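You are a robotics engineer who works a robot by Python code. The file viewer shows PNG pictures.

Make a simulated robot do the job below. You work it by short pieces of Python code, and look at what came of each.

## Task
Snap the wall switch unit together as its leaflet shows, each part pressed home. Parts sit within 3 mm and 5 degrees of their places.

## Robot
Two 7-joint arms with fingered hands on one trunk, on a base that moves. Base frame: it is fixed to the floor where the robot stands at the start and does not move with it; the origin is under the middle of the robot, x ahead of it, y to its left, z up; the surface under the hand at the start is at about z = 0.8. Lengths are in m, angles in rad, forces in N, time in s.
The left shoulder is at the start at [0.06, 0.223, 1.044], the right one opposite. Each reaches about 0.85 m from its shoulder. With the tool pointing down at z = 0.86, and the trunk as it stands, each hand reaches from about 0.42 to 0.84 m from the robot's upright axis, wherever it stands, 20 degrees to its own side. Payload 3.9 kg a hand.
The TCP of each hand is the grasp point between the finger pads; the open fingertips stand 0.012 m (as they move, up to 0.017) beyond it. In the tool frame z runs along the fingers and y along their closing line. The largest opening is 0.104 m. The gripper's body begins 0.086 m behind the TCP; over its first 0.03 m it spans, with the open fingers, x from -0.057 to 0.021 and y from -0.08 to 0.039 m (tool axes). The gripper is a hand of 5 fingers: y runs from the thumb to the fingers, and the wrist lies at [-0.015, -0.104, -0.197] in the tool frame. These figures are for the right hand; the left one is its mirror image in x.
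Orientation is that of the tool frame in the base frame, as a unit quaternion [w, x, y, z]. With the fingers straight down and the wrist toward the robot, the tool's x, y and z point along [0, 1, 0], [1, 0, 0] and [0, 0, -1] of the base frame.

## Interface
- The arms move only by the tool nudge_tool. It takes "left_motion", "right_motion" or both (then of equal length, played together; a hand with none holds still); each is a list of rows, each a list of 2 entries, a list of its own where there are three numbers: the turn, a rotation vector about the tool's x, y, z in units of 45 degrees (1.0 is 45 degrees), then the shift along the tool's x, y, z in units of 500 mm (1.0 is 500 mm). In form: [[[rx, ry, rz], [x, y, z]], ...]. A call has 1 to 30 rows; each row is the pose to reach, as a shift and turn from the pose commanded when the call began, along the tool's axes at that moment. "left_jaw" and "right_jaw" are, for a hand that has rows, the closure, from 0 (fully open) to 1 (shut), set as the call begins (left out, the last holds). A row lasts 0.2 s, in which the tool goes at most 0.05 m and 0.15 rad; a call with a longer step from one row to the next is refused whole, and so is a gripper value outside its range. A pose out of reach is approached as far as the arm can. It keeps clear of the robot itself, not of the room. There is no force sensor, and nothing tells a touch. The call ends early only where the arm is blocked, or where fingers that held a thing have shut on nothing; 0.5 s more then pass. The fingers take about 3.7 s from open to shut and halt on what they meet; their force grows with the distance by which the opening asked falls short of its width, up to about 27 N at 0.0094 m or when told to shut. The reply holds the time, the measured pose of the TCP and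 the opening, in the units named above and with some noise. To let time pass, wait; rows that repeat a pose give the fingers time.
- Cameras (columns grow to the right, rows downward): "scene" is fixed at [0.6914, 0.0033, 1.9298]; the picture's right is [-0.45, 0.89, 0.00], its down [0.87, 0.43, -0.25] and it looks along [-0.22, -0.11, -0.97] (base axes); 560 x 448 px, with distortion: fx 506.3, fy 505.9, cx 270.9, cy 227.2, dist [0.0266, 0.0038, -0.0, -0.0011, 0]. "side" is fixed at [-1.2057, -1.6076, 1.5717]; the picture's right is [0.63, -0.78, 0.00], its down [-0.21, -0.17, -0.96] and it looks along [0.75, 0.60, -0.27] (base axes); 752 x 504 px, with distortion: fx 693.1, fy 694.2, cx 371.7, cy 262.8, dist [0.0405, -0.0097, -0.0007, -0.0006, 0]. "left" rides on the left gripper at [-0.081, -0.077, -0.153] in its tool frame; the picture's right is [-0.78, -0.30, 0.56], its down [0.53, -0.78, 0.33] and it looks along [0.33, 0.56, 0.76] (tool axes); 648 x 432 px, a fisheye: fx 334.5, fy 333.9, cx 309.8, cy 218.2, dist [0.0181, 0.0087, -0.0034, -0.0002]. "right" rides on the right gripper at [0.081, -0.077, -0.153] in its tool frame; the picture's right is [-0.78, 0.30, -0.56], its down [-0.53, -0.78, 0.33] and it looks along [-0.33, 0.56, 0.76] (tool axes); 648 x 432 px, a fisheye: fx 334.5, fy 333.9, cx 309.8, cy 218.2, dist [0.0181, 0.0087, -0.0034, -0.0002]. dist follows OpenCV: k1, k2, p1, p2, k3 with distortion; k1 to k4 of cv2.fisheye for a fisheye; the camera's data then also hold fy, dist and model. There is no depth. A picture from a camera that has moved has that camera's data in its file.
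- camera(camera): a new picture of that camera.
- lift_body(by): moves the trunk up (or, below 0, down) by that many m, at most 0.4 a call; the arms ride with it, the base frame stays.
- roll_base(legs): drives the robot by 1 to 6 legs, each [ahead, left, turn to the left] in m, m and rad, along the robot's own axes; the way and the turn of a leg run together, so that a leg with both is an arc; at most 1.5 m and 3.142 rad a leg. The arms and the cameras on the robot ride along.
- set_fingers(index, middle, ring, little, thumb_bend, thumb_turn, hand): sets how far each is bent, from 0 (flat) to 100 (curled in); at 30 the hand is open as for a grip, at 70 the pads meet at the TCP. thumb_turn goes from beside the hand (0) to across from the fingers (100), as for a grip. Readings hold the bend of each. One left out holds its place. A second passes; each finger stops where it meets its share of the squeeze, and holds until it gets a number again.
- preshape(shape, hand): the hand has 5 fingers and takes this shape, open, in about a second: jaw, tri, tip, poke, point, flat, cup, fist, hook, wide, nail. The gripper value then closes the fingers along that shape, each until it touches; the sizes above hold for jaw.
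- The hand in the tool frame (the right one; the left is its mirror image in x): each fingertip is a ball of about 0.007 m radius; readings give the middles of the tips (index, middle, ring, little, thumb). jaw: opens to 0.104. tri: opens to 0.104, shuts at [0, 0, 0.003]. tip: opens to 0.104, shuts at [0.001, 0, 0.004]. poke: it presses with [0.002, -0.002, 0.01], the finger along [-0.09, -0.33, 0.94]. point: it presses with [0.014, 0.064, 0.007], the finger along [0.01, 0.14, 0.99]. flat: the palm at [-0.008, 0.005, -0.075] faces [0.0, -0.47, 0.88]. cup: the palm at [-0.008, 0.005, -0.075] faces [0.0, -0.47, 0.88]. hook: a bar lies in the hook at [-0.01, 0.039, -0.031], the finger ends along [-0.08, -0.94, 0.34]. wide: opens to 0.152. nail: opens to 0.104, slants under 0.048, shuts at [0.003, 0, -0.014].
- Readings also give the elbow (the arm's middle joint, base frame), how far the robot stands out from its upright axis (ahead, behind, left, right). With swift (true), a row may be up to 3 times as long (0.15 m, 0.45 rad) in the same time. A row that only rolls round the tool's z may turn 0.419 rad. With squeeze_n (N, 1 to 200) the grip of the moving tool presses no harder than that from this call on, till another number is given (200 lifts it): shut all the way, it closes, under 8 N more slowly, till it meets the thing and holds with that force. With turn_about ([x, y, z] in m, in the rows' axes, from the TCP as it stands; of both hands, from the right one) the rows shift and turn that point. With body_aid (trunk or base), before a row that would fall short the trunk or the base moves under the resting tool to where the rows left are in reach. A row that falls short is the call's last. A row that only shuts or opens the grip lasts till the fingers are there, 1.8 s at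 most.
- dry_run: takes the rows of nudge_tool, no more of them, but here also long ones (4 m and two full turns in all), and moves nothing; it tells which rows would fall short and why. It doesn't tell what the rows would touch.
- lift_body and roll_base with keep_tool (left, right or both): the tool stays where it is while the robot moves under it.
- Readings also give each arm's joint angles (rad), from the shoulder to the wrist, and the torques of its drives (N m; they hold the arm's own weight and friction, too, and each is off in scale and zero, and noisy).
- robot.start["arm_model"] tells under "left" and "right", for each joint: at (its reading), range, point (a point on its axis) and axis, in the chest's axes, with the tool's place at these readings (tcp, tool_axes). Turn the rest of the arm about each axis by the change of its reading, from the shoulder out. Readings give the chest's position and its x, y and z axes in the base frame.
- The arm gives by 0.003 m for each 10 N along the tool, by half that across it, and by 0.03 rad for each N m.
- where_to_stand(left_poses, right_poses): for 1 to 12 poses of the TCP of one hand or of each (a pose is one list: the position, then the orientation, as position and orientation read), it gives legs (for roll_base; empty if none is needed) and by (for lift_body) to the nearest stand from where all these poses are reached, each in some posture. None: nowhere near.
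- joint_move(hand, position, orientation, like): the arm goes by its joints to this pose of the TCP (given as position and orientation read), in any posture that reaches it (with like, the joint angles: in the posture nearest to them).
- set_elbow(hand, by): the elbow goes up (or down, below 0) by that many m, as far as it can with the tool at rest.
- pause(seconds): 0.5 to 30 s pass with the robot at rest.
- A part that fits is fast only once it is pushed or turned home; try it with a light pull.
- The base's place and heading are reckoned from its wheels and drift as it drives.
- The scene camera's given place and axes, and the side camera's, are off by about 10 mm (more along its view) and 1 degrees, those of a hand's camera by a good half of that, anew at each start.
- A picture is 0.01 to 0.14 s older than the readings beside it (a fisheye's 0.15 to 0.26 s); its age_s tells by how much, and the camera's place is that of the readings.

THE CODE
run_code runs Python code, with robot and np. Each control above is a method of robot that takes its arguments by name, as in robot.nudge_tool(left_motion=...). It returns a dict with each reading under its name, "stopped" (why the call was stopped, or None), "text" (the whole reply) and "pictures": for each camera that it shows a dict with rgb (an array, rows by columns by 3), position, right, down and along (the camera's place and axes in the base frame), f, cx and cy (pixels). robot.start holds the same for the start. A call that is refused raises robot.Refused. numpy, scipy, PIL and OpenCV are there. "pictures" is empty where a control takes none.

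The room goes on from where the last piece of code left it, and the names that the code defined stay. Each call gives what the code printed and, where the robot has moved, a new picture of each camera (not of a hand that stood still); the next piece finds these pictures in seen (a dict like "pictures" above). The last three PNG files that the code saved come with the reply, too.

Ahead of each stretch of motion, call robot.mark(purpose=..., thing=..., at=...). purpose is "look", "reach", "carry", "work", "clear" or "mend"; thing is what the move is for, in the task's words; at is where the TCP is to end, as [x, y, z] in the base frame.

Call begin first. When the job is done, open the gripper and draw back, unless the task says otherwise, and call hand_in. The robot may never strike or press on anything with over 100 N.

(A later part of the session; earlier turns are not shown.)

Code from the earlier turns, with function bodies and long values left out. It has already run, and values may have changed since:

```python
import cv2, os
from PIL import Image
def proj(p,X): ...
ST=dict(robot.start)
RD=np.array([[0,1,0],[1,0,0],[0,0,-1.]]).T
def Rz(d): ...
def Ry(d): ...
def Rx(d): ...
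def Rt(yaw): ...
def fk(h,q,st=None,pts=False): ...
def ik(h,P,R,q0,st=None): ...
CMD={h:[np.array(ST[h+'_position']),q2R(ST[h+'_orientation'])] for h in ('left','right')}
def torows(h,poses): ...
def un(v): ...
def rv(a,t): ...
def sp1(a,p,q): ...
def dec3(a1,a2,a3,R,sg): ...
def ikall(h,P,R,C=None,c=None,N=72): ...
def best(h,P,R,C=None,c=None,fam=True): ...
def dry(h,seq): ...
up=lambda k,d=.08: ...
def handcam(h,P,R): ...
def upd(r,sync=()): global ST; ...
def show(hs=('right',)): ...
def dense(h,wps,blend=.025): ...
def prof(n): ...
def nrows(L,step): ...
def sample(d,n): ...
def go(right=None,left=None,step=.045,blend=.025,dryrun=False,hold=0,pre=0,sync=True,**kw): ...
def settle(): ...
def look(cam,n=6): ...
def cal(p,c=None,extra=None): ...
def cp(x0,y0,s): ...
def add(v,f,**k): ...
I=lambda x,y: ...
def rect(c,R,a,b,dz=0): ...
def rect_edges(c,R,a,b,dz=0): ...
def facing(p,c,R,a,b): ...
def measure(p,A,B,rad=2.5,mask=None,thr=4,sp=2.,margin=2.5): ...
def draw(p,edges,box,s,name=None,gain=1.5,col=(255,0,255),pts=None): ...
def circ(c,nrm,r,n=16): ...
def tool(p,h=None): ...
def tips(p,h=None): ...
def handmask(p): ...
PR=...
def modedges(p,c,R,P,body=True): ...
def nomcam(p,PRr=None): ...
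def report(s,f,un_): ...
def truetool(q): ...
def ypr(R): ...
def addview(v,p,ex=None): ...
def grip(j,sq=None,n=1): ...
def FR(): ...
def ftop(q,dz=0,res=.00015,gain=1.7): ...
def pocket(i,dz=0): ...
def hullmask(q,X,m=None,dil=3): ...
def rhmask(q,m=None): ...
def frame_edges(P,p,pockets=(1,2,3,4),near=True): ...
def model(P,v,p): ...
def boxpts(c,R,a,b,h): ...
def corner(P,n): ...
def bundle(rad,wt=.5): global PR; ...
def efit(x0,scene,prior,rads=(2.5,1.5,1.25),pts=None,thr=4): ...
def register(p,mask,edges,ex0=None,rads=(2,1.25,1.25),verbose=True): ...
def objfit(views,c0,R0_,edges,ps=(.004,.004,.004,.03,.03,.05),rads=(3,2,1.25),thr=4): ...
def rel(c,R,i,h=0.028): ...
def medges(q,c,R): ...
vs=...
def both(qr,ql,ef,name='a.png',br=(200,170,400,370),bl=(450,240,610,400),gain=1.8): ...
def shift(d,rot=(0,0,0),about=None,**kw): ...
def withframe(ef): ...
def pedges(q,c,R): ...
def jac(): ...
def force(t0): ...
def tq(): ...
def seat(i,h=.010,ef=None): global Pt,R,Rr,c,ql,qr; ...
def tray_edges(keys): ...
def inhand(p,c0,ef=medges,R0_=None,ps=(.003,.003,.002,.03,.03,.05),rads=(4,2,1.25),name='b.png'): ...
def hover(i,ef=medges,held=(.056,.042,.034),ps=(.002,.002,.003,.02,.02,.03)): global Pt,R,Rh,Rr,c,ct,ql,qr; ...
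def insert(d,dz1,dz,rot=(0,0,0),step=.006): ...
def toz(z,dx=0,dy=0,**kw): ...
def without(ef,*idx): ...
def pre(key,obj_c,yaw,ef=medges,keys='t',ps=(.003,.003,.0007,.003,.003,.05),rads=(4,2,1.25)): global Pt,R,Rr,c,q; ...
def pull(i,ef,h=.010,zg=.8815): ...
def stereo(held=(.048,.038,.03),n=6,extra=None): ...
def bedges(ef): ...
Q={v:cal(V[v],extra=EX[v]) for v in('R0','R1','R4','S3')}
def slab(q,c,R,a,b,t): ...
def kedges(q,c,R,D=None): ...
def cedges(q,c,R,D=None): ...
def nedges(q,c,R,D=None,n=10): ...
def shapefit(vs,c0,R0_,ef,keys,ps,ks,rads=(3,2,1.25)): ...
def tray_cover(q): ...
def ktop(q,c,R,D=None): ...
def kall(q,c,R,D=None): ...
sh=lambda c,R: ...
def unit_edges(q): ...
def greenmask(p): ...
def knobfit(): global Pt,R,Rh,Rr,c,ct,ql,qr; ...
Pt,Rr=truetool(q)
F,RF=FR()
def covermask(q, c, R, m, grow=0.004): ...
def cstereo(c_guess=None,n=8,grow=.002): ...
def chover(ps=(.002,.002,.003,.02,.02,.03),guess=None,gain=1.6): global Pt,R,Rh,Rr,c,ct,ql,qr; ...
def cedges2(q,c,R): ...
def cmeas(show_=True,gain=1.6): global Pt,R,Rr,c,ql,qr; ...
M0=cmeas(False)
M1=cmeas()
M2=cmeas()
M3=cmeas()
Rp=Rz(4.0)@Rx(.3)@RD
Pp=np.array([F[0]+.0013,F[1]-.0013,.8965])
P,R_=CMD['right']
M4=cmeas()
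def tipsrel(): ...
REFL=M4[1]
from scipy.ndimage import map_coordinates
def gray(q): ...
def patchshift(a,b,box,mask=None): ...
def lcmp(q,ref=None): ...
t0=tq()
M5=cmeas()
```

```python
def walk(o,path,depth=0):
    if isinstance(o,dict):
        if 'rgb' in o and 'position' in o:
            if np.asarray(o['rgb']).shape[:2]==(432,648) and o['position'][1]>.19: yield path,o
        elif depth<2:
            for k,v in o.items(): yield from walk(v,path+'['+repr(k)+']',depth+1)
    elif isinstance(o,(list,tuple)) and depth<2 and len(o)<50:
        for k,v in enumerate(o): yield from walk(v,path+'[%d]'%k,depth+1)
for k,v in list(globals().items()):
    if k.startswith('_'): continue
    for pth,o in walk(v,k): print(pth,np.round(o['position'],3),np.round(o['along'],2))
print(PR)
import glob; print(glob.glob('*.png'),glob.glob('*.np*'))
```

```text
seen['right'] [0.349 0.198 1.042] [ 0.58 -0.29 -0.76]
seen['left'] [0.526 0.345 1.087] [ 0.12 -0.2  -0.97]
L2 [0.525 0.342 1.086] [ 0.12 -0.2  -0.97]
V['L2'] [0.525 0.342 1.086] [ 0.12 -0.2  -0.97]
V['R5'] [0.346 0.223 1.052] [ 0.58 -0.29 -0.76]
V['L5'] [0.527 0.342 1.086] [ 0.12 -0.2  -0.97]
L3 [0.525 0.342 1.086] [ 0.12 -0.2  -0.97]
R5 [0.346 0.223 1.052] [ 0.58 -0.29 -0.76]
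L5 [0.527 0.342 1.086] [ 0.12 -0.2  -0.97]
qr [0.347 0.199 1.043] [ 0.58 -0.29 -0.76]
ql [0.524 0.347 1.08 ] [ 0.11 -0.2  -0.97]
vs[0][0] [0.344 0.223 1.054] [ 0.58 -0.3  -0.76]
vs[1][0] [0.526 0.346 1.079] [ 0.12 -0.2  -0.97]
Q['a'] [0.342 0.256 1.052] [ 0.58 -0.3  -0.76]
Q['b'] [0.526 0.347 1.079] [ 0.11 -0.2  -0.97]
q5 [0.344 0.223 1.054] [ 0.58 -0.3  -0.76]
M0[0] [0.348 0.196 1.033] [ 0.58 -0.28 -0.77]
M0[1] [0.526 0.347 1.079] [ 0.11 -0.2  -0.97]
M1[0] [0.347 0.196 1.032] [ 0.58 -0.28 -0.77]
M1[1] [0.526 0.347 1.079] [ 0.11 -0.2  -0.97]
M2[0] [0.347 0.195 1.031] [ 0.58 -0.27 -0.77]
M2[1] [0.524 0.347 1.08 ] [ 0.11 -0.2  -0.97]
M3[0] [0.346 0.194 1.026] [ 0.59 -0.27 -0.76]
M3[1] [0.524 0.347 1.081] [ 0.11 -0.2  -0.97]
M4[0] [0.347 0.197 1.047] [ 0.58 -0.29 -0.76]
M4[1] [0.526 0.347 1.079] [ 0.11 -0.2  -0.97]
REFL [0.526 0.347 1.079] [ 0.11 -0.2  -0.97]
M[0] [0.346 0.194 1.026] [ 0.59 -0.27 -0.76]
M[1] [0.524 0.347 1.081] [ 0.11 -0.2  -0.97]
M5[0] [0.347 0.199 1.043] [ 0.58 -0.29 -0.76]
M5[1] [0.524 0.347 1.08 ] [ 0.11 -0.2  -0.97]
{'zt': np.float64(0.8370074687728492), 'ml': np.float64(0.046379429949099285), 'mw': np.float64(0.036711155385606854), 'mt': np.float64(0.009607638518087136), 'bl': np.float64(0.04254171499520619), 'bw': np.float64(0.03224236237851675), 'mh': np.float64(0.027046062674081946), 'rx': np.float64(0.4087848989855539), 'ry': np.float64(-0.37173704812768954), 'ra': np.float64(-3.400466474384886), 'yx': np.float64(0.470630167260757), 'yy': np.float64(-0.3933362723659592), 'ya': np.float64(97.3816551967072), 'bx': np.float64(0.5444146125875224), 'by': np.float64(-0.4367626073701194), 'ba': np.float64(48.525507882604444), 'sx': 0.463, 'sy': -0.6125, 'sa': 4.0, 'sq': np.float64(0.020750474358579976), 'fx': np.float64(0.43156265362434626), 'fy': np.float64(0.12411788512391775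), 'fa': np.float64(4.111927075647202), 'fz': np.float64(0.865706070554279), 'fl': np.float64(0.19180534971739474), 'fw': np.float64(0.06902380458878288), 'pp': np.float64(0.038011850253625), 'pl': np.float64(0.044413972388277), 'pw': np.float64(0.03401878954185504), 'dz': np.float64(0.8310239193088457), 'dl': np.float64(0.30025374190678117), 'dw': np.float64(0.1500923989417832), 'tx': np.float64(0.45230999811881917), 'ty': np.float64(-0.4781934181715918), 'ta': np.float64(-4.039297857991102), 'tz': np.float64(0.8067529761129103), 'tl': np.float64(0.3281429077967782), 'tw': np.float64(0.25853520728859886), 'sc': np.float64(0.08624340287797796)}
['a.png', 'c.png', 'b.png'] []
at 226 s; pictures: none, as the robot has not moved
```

```python
F,RF=FR()
zs=np.arange(-8,14.01,.25)
def profile(q,y=.096):
    g=gray(q); out=[]
    for z in zs:
        X=np.array([F+RF@np.array([x,y,z/1000]) for x in np.linspace(-.03,.025,80)])
        uv=np.array([proj(q,x) for x in X]); out.append(map_coordinates(g,[uv[:,1],uv[:,0]],order=3).mean())
    out=np.array(out); return out/out[:10].mean()
prs={'bare1':profile(vs[1][0]),'bare2':profile(Q['b']),'M0':profile(M0[1]),'M1':profile(M1[1]),'M4':profile(M4[1]),'M5':profile(M5[1])}
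im=np.full((700,1200,3),255,np.uint8)
cols=[(0,0,0),(120,120,120),(255,0,0),(0,160,0),(0,0,255),(200,0,200)]
for z in range(-8,15):
    x=int((z+8)*50+40); cv2.line(im,(x,0),(x,670),(225,225,225),1); cv2.putText(im,str(z),(x-8,690),0,.5,(0,0,0))
for i,((k,v),col) in enumerate(zip(prs.items(),cols)):
    pts=np.c_[(zs+8)*50+40,670-(v-.3)*400].astype(np.int32); cv2.polylines(im,[pts],False,col,2,cv2.LINE_AA); cv2.putText(im,k,(50,30+25*i),0,.7,col,2)
Image.fromarray(im).save('c.png')
draw(vs[1][0],[],(410,280,510,400),10,'a.png',1.6); draw(M4[1],[],(410,280,510,400),10,'b.png',1.6)
```

```text
at 226 s; pictures: c.png, a.png, b.png
```

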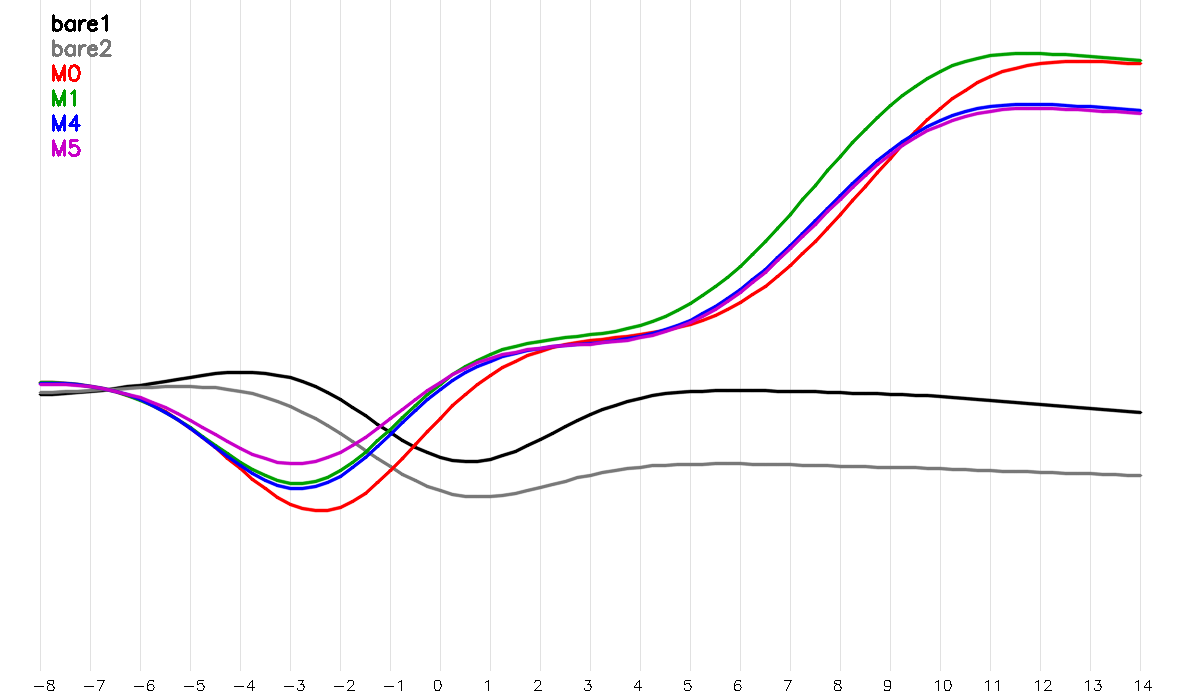

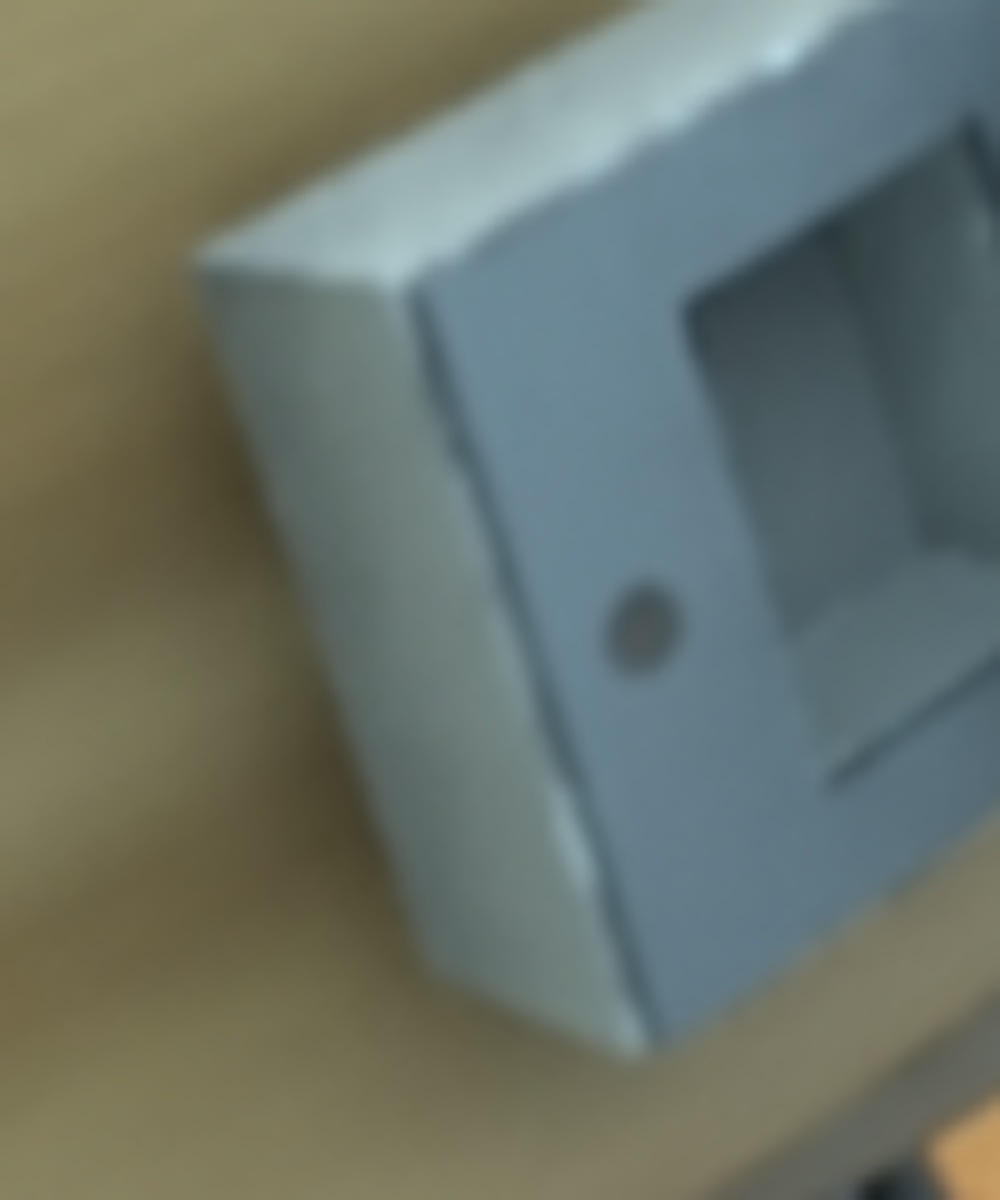

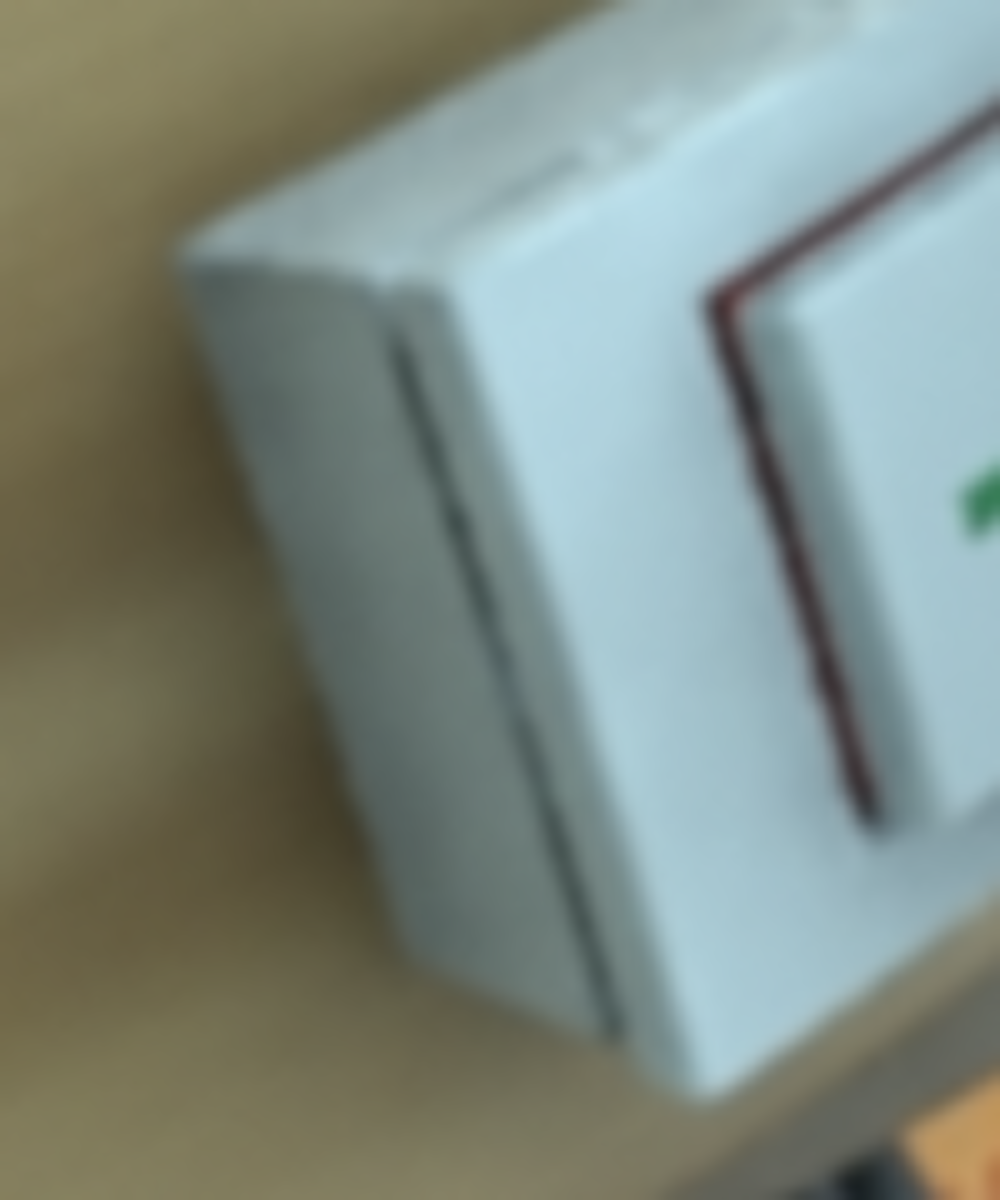

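```python
shift([-.6,0,-9.5],step=.003)
settle(); print(force(t0)); M6=cmeas(); tipsrel(); lcmp(M6[1])
```

```text
t 227.8 stopped None
right [0.4307 0.124  0.888 ] err mm [-2.   1.2 20. ] rot err deg [ 0.44 -0.4   0.13] w 0.0467 
 q [1.438, 0.003, -1.606, 1.691, 0.731, -1.581, 1.625] elbow [0.3458, -0.205, 1.0919] 
 tq [-0.94, -0.5, -5.74, -1.45, 2.34, 0.5, -0.12] bend [52.0, 53.0, 95.0, 96.0, 51.0, 100.0] 
 tips [[0.0096, 0.0305, 0.0039], [-0.009, 0.0304, 0.0041], [-0.0246, -0.0068, -0.0552], [-0.0362, -0.0081, -0.0613], [-0.0009, -0.0323, 0.0025]]
[  4.6   4.7 -38. ]
right ex [-0.0011  0.0013  0.0002  0.0043 -0.0005 -0.0011] n 5 bad {}
left ex [ 0.0014  0.001   0.0007 -0.0038 -0.0009 -0.0002] n 11 bad {}
[0.4322 0.1247 0.8875] [ 4.51 -0.24  0.53] cmd-true [ 0.0005 -0.0019 -0.0195]
sd [0.33 0.11 0.16] [0.12 0.71 0.13] [{0: 0.0, 2: 0.0, 3: -0.0}, {1: -0.0}]
top rel pocket mm [-0.13 -0.48  9.44] bottom [-0.11 -0.46  1.44] rot [ 0.12 -0.15  0.33]
in tool [-0.0011 -0.0008  0.0123]
tips rel frame [[ 31.1  10.4  18.1]
 [ 31.1  -8.2  17.7]
 [-30.   -0.   18.2]]
Traceback (most recent call last):
  File "code98", line 2, in <module>
    settle(); print(force(t0)); M6=cmeas(); tipsrel(); lcmp(M6[1])
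                                                       ~~~~^^^^^^^
  File "code95", line 14, in lcmp
    s0,_=patchshift(a,b,(501,315,526,339))
         ~~~~~~~~~~^^^^^^^^^^^^^^^^^^^^^^^
  File "code95", line 10, in patchshift
    cc_,W=cv2.findTransformECC(A,B,W,cv2.MOTION_TRANSLATION,(3,100,1e-6),None,1)
          ~~~~~~~~~~~~~~~~~~~~^^^^^^^^^^^^^^^^^^^^^^^^^^^^^^^^^^^^^^^^^^^^^^^^^^
cv2.error: OpenCV(4.12.0) /io/opencv/modules/video/src/ecc.cpp:589: error: (-7:Iterations do not converge) The algorithm stopped before its convergence. The correlation is going to be minimized. Images may be uncorrelated or non-overlapped in function 'findTransformECC'
at 228 s; pictures: scene, side, a.png, b.png
```

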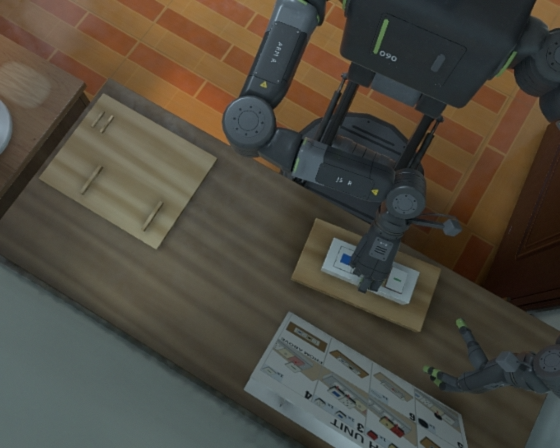

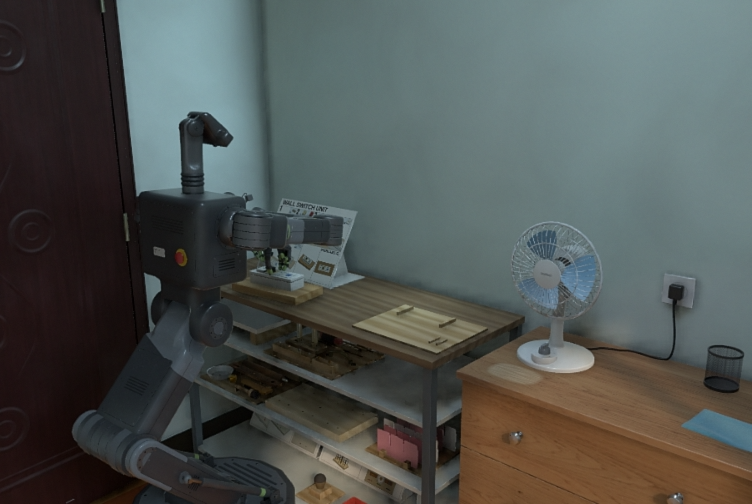

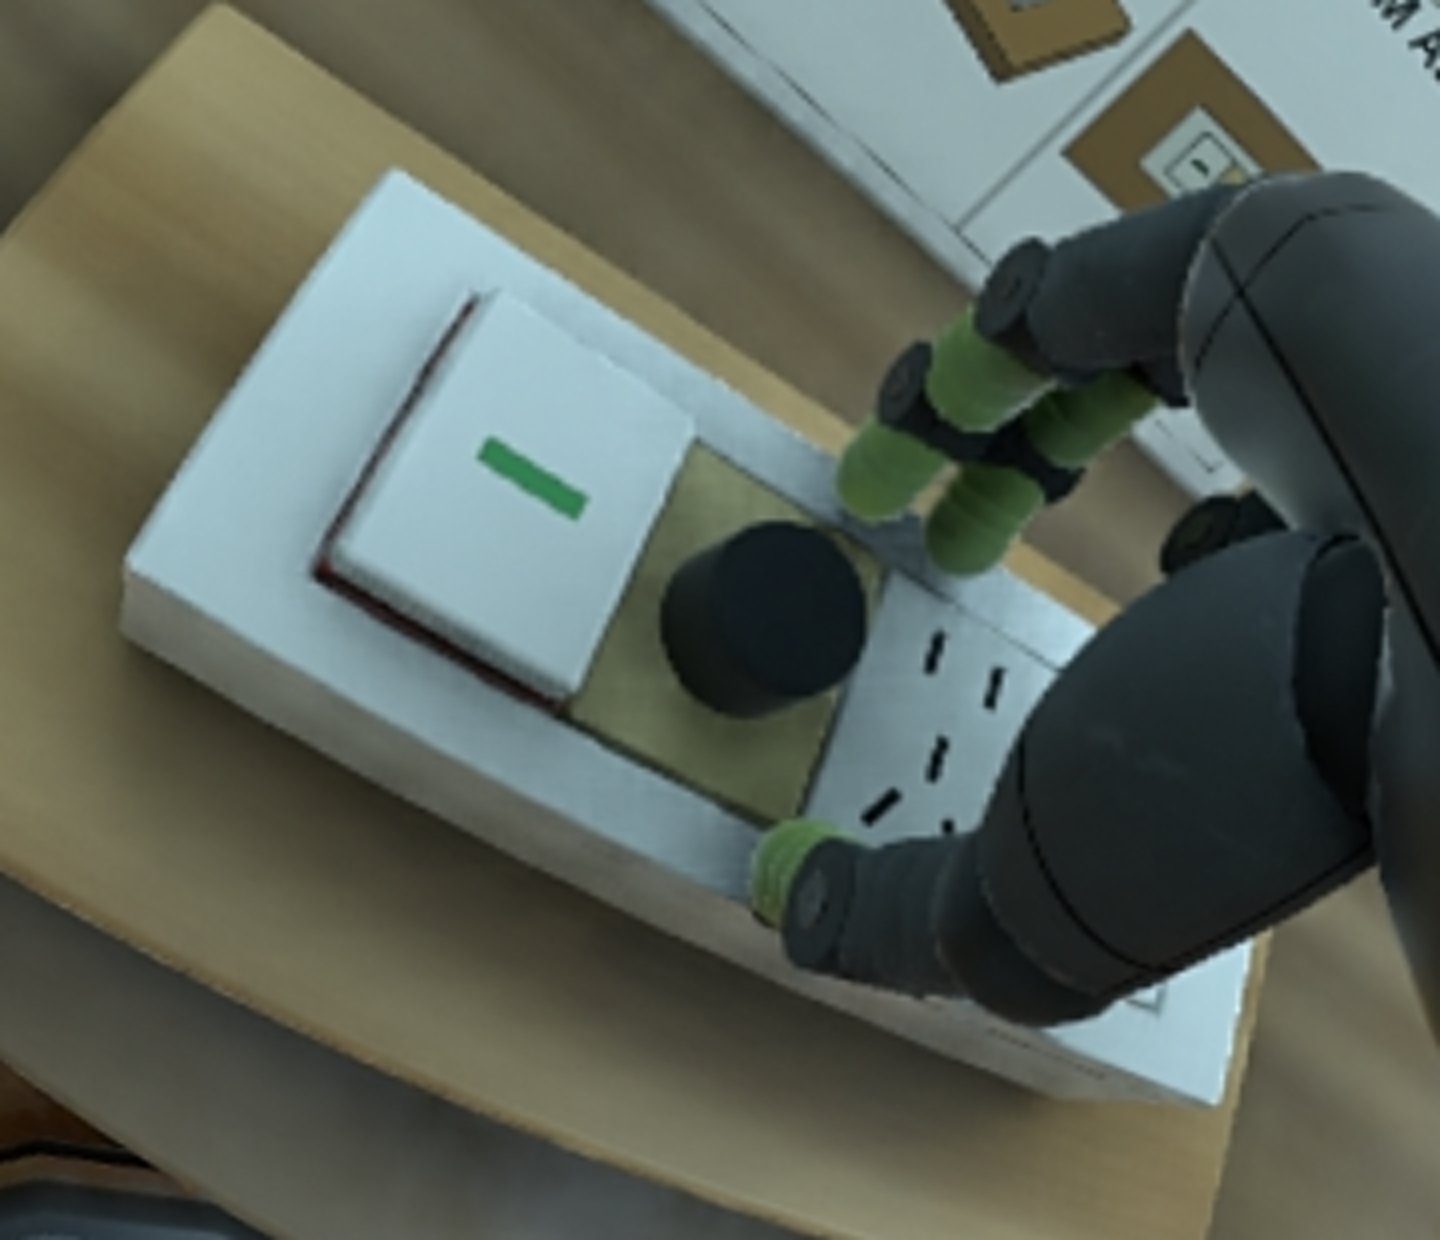

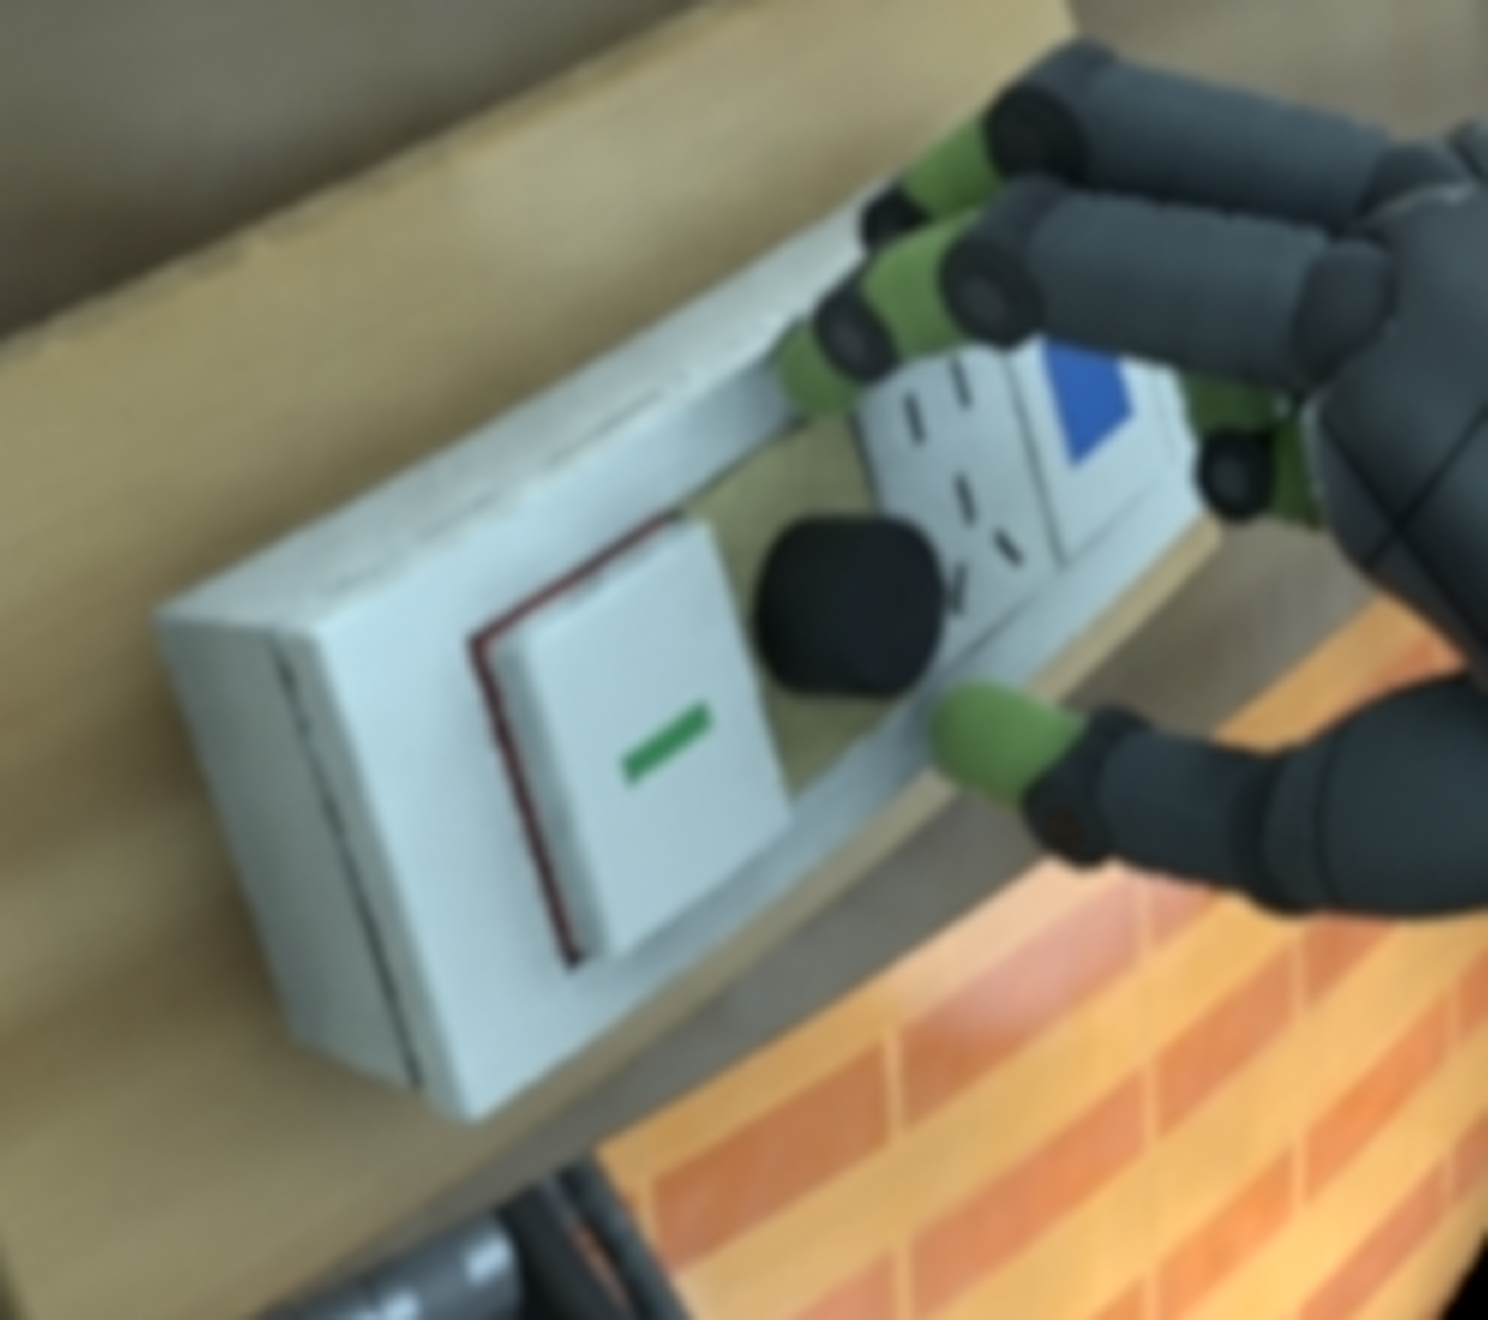

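```python
def patchshift(a,b,box,s0=None):
    x0,y0,x1,y1=box
    A=cv2.GaussianBlur(a.astype(np.float32),(0,0),.8)[y0:y1,x0:x1]; B=cv2.GaussianBlur(b.astype(np.float32),(0,0),.8)
    m=cv2.matchTemplate(B[y0-8:y1+8,x0-8:x1+8],A,cv2.TM_CCOEFF_NORMED); iy,ix=np.unravel_index(m.argmax(),m.shape)
    W=np.array([[1,0,x0+ix-8],[0,1,y0+iy-8]],np.float32)
    try: cc_,W=cv2.findTransformECC(A,B,W,cv2.MOTION_TRANSLATION,(3,100,1e-6),None,1)
    except cv2.error: cc_=0
    return np.array([W[0,2]-x0,W[1,2]-y0]),cc_
lcmp(M6[1])
robot.mark(purpose='work',thing='cover frame',at=[float(v) for v in F+[0,0,.015]])
toz(.8945,dx=.3,step=.008)
grip(.22,200,n=1)
toz(.8797,step=.006)
settle(); M7=cmeas(False); tipsrel(); lcmp(M7[1])
```

```text
{'green': array([-2.409 , -2.9117], dtype=float32), 'near corner': (array([ 0.36, -0.27], dtype=float32), 0.998), 'frame corner': (array([0.06, 0.58], dtype=float32), 0.987), 'knob': (array([0.2, 0.1], dtype=float32), 0.998)} px per -1mm [-0.77 -0.34]
t 230.1 stopped None
right [0.4308 0.1223 0.8928] err mm [-2.2 -0.5 -1.7] rot err deg [-0.22 -0.1   0.3 ] w 0.0455 
 q [1.449, 0.005, -1.595, 1.712, 0.744, -1.607, 1.623] elbow [0.3444, -0.2071, 1.096] 
 tq [14.2, -0.57, 6.14, 0.58, -0.59, 0.02, 0.02] bend [52.0, 51.0, 95.0, 96.0, 54.0, 100.0] 
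 tips [[0.0087, 0.0316, 0.0037], [-0.0092, 0.0316, 0.0051], [-0.0246, -0.0068, -0.0552], [-0.0362, -0.0081, -0.0613], [-0.0003, -0.0311, 0.0025]]
t 230.8 stopped None
right [0.4308 0.1223 0.8925] err mm [-2.2 -0.5 -2. ] rot err deg [-0.22 -0.1   0.3 ] w 0.0825 
 q [1.447, 0.005, -1.595, 1.712, 0.744, -1.607, 1.623] elbow [0.3479, -0.2042, 1.0928] 
 tq [14.63, -0.94, 6.22, 0.55, -0.61, 0.0, 0.04] bend [39.0, 39.0, 95.0, 96.0, 37.0, 99.0] 
 tips [[0.0076, 0.0467, 0.0043], [-0.0085, 0.0482, 0.0046], [-0.0246, -0.0068, -0.0552], [-0.0362, -0.0081, -0.0613], [0.0004, -0.0475, 0.0031]]
t 232.0 stopped None
right [0.4316 0.123  0.878 ] err mm [-1.4  0.2 -1.7] rot err deg [-0.22 -0.1   0.3 ] w 0.083 
 q [1.422, 0.005, -1.616, 1.702, 0.716, -1.588, 1.628] elbow [0.3473, -0.2065, 1.0888] 
 tq [14.46, -0.38, 6.26, 0.65, -0.6, 0.05, -0.02] bend [39.0, 39.0, 95.0, 96.0, 38.0, 98.0] 
 tips [[0.0076, 0.0467, 0.0043], [-0.0085, 0.0482, 0.0046], [-0.0246, -0.0068, -0.0552], [-0.0362, -0.0081, -0.0613], [0.0004, -0.0475, 0.0031]]
right ex [-0.001   0.0004 -0.001   0.004  -0.0014 -0.0031] n 9 bad {}
left ex [-0.0007  0.0005 -0.0001 -0.0021 -0.0035 -0.0002] n 12 bad {}
[0.4314 0.1238 0.8776] [ 4.54 -0.12 -0.05] cmd-true [ 0.0015 -0.001   0.0021]
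sd [0.37 0.1  0.15] [0.12 0.75 0.13] [{0: -0.0, 2: -0.1, 3: -0.0}, {1: 0.0}]
top rel pocket mm [0.25 0.39 9.63] bottom [0.18 0.38 1.63] rot [-0.05  0.5   0.32]
in tool [0.0007 0.0004 0.0023]
tips rel frame [[ 46.5   7.7   7.7]
 [ 48.1  -8.4   7.4]
 [-47.7  -0.2   8.7]]
{'green': array([-0.1181,  0.0181], dtype=float32), 'near corner': (array([-0.1 , -0.05], dtype=float32), 0.999), 'frame corner': (array([0.26, 0.02], dtype=float32), 0.997), 'knob': (array([0.2 , 0.13], dtype=float32), 0.997)} px per -1mm [-0.77 -0.34]
at 232 s; pictures: scene, right, side
```

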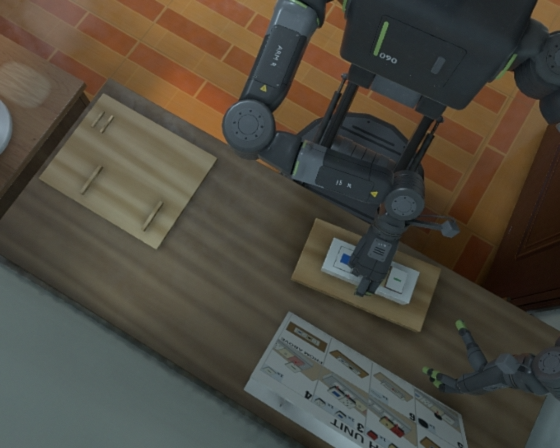

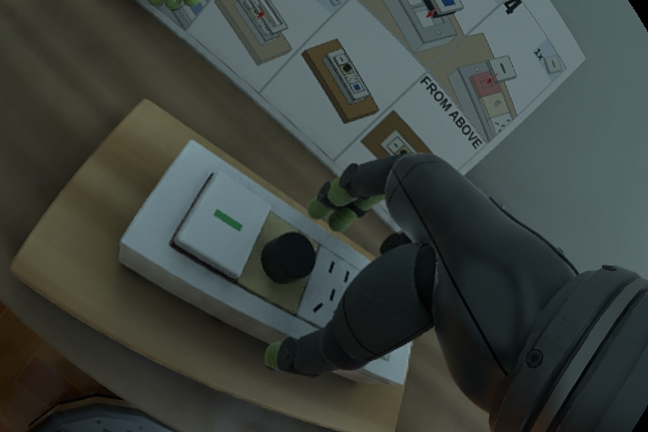

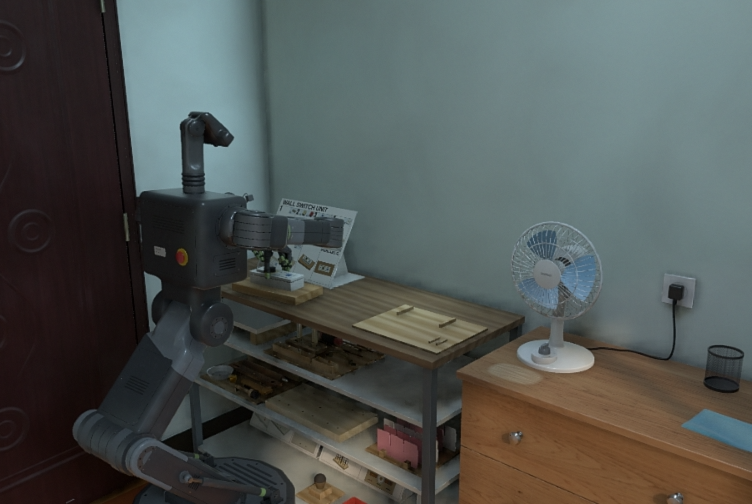

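```python
grip(1,2,n=4)
settle(); show(); M8=cmeas(False); tipsrel(); lcmp(M8[1])
t0=tq()
shift([0,0,4],step=.002)
print(force(t0))
settle(); M9=cmeas(); tipsrel(); lcmp(M9[1])
```

```text
t 234.0 stopped None
right [0.4318 0.1229 0.8779] err mm [-1.2  0.1 -1.8] rot err deg [-0.22 -0.1   0.3 ] w 0.0719 
 q [1.422, 0.005, -1.616, 1.702, 0.716, -1.588, 1.628] elbow [0.3473, -0.2065, 1.0888] 
 tq [14.55, -1.64, 6.33, 1.08, -0.45, 0.02, 0.01] bend [43.0, 44.0, 97.0, 98.0, 41.0, 99.0] 
 tips [[0.0074, 0.0409, 0.0033], [-0.009, 0.0415, 0.0041], [-0.0249, -0.0056, -0.0588], [-0.0362, -0.0083, -0.064], [0.0008, -0.0433, 0.0025]]
t 234.5 stopped None
right [0.4318 0.1229 0.8779] err mm [-1.2  0.1 -1.8] rot err deg [-0.22 -0.1   0.3 ] w 0.0716 
 q [1.422, 0.005, -1.616, 1.702, 0.716, -1.588, 1.628] elbow [0.3473, -0.2065, 1.0888] 
 tq [14.57, -1.66, 6.2, 0.97, -0.44, 0.06, 0.02] bend [43.0, 44.0, 97.0, 98.0, 41.0, 99.0] 
 tips [[0.0074, 0.0409, 0.0033], [-0.009, 0.0415, 0.0041], [-0.0249, -0.0056, -0.0588], [-0.0362, -0.0083, -0.064], [0.0008, -0.0433, 0.0025]]
right ex [-0.0001  0.0013  0.0005  0.0038 -0.0014 -0.0007] n 7 bad {}
left ex [-0.0007  0.0005 -0.0001 -0.002  -0.0033 -0.    ] n 11 bad {}
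[0.4321 0.1222 0.8766] [ 4.43 -0.19  0.02] cmd-true [0.0009 0.0007 0.0031]
sd [0.37 0.1  0.15] [0.12 0.74 0.14] [{0: 0.1, 2: 0.1, 3: -0.0}, {1: -0.0}]
top rel pocket mm [-0.12 -1.32  9.2 ] bottom [-0.14 -1.28  1.2 ] rot [0.25 0.14 0.24]
in tool [ 0.0007 -0.0005  0.0017]
tips rel frame [[ 41.3   5.6   7.7]
 [ 42.  -10.8   6.9]
 [-42.9  -1.4   8.2]]
{'green': array([0.0088, 0.084 ], dtype=float32), 'near corner': (array([-0.21,  0.05], dtype=float32), 0.998), 'frame corner': (array([-0.18,  0.09], dtype=float32), 0.999), 'knob': (array([0.25, 0.12], dtype=float32), 0.997)} px per -1mm [-0.78 -0.35]
t 235.8 stopped None
right [0.432  0.1227 0.8802] err mm [-1.  -0.1 -3.5] rot err deg [-0.3  -0.02  0.13] w 0.0719 
 q [1.426, 0.005, -1.609, 1.703, 0.721, -1.595, 1.627] elbow [0.3473, -0.2069, 1.0863] 
 tq [15.35, -1.65, 6.86, 1.7, -0.41, 0.02, 0.06] bend [43.0, 44.0, 97.0, 98.0, 41.0, 99.0] 
 tips [[0.0083, 0.0422, 0.0041], [-0.009, 0.0415, 0.0041], [-0.0249, -0.0056, -0.0588], [-0.0362, -0.0083, -0.064], [0.0008, -0.0433, 0.0025]]
[-1.5 -0.5  2.7]
right ex [ 0.0008 -0.0003 -0.0016  0.0037  0.     -0.0013] n 9 bad {}
left ex [-0.0007  0.0004 -0.0002 -0.0022 -0.0035  0.    ] n 11 bad {}
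[0.4312 0.1242 0.8809] [ 4.54 -0.09 -0.01] cmd-true [ 0.0018 -0.0014  0.0028]
sd [0.34 0.11 0.15] [0.12 0.69 0.13] [{0: -0.0, 2: -0.0, 3: 0.0}, {1: 0.0}]
top rel pocket mm [0.08 0.4  9.56] bottom [0.06 0.4  1.56] rot [-0.01  0.18  0.29]
in tool [0.0003 0.0005 0.0056]
tips rel frame [[ 41.8   8.7  11.2]
 [ 41.2  -8.6  11.2]
 [-43.7   0.6  12.6]]
{'green': array([0.0861, 0.1899], dtype=float32), 'near corner': (array([-0.14,  0.02], dtype=float32), 1.0), 'frame corner': (array([-0.33,  0.17], dtype=float32), 0.997), 'knob': (array([0.18, 0.11], dtype=float32), 0.997)} px per -1mm [-0.78 -0.35]
at 236 s; pictures: scene, right, side, a.png, b.png
```

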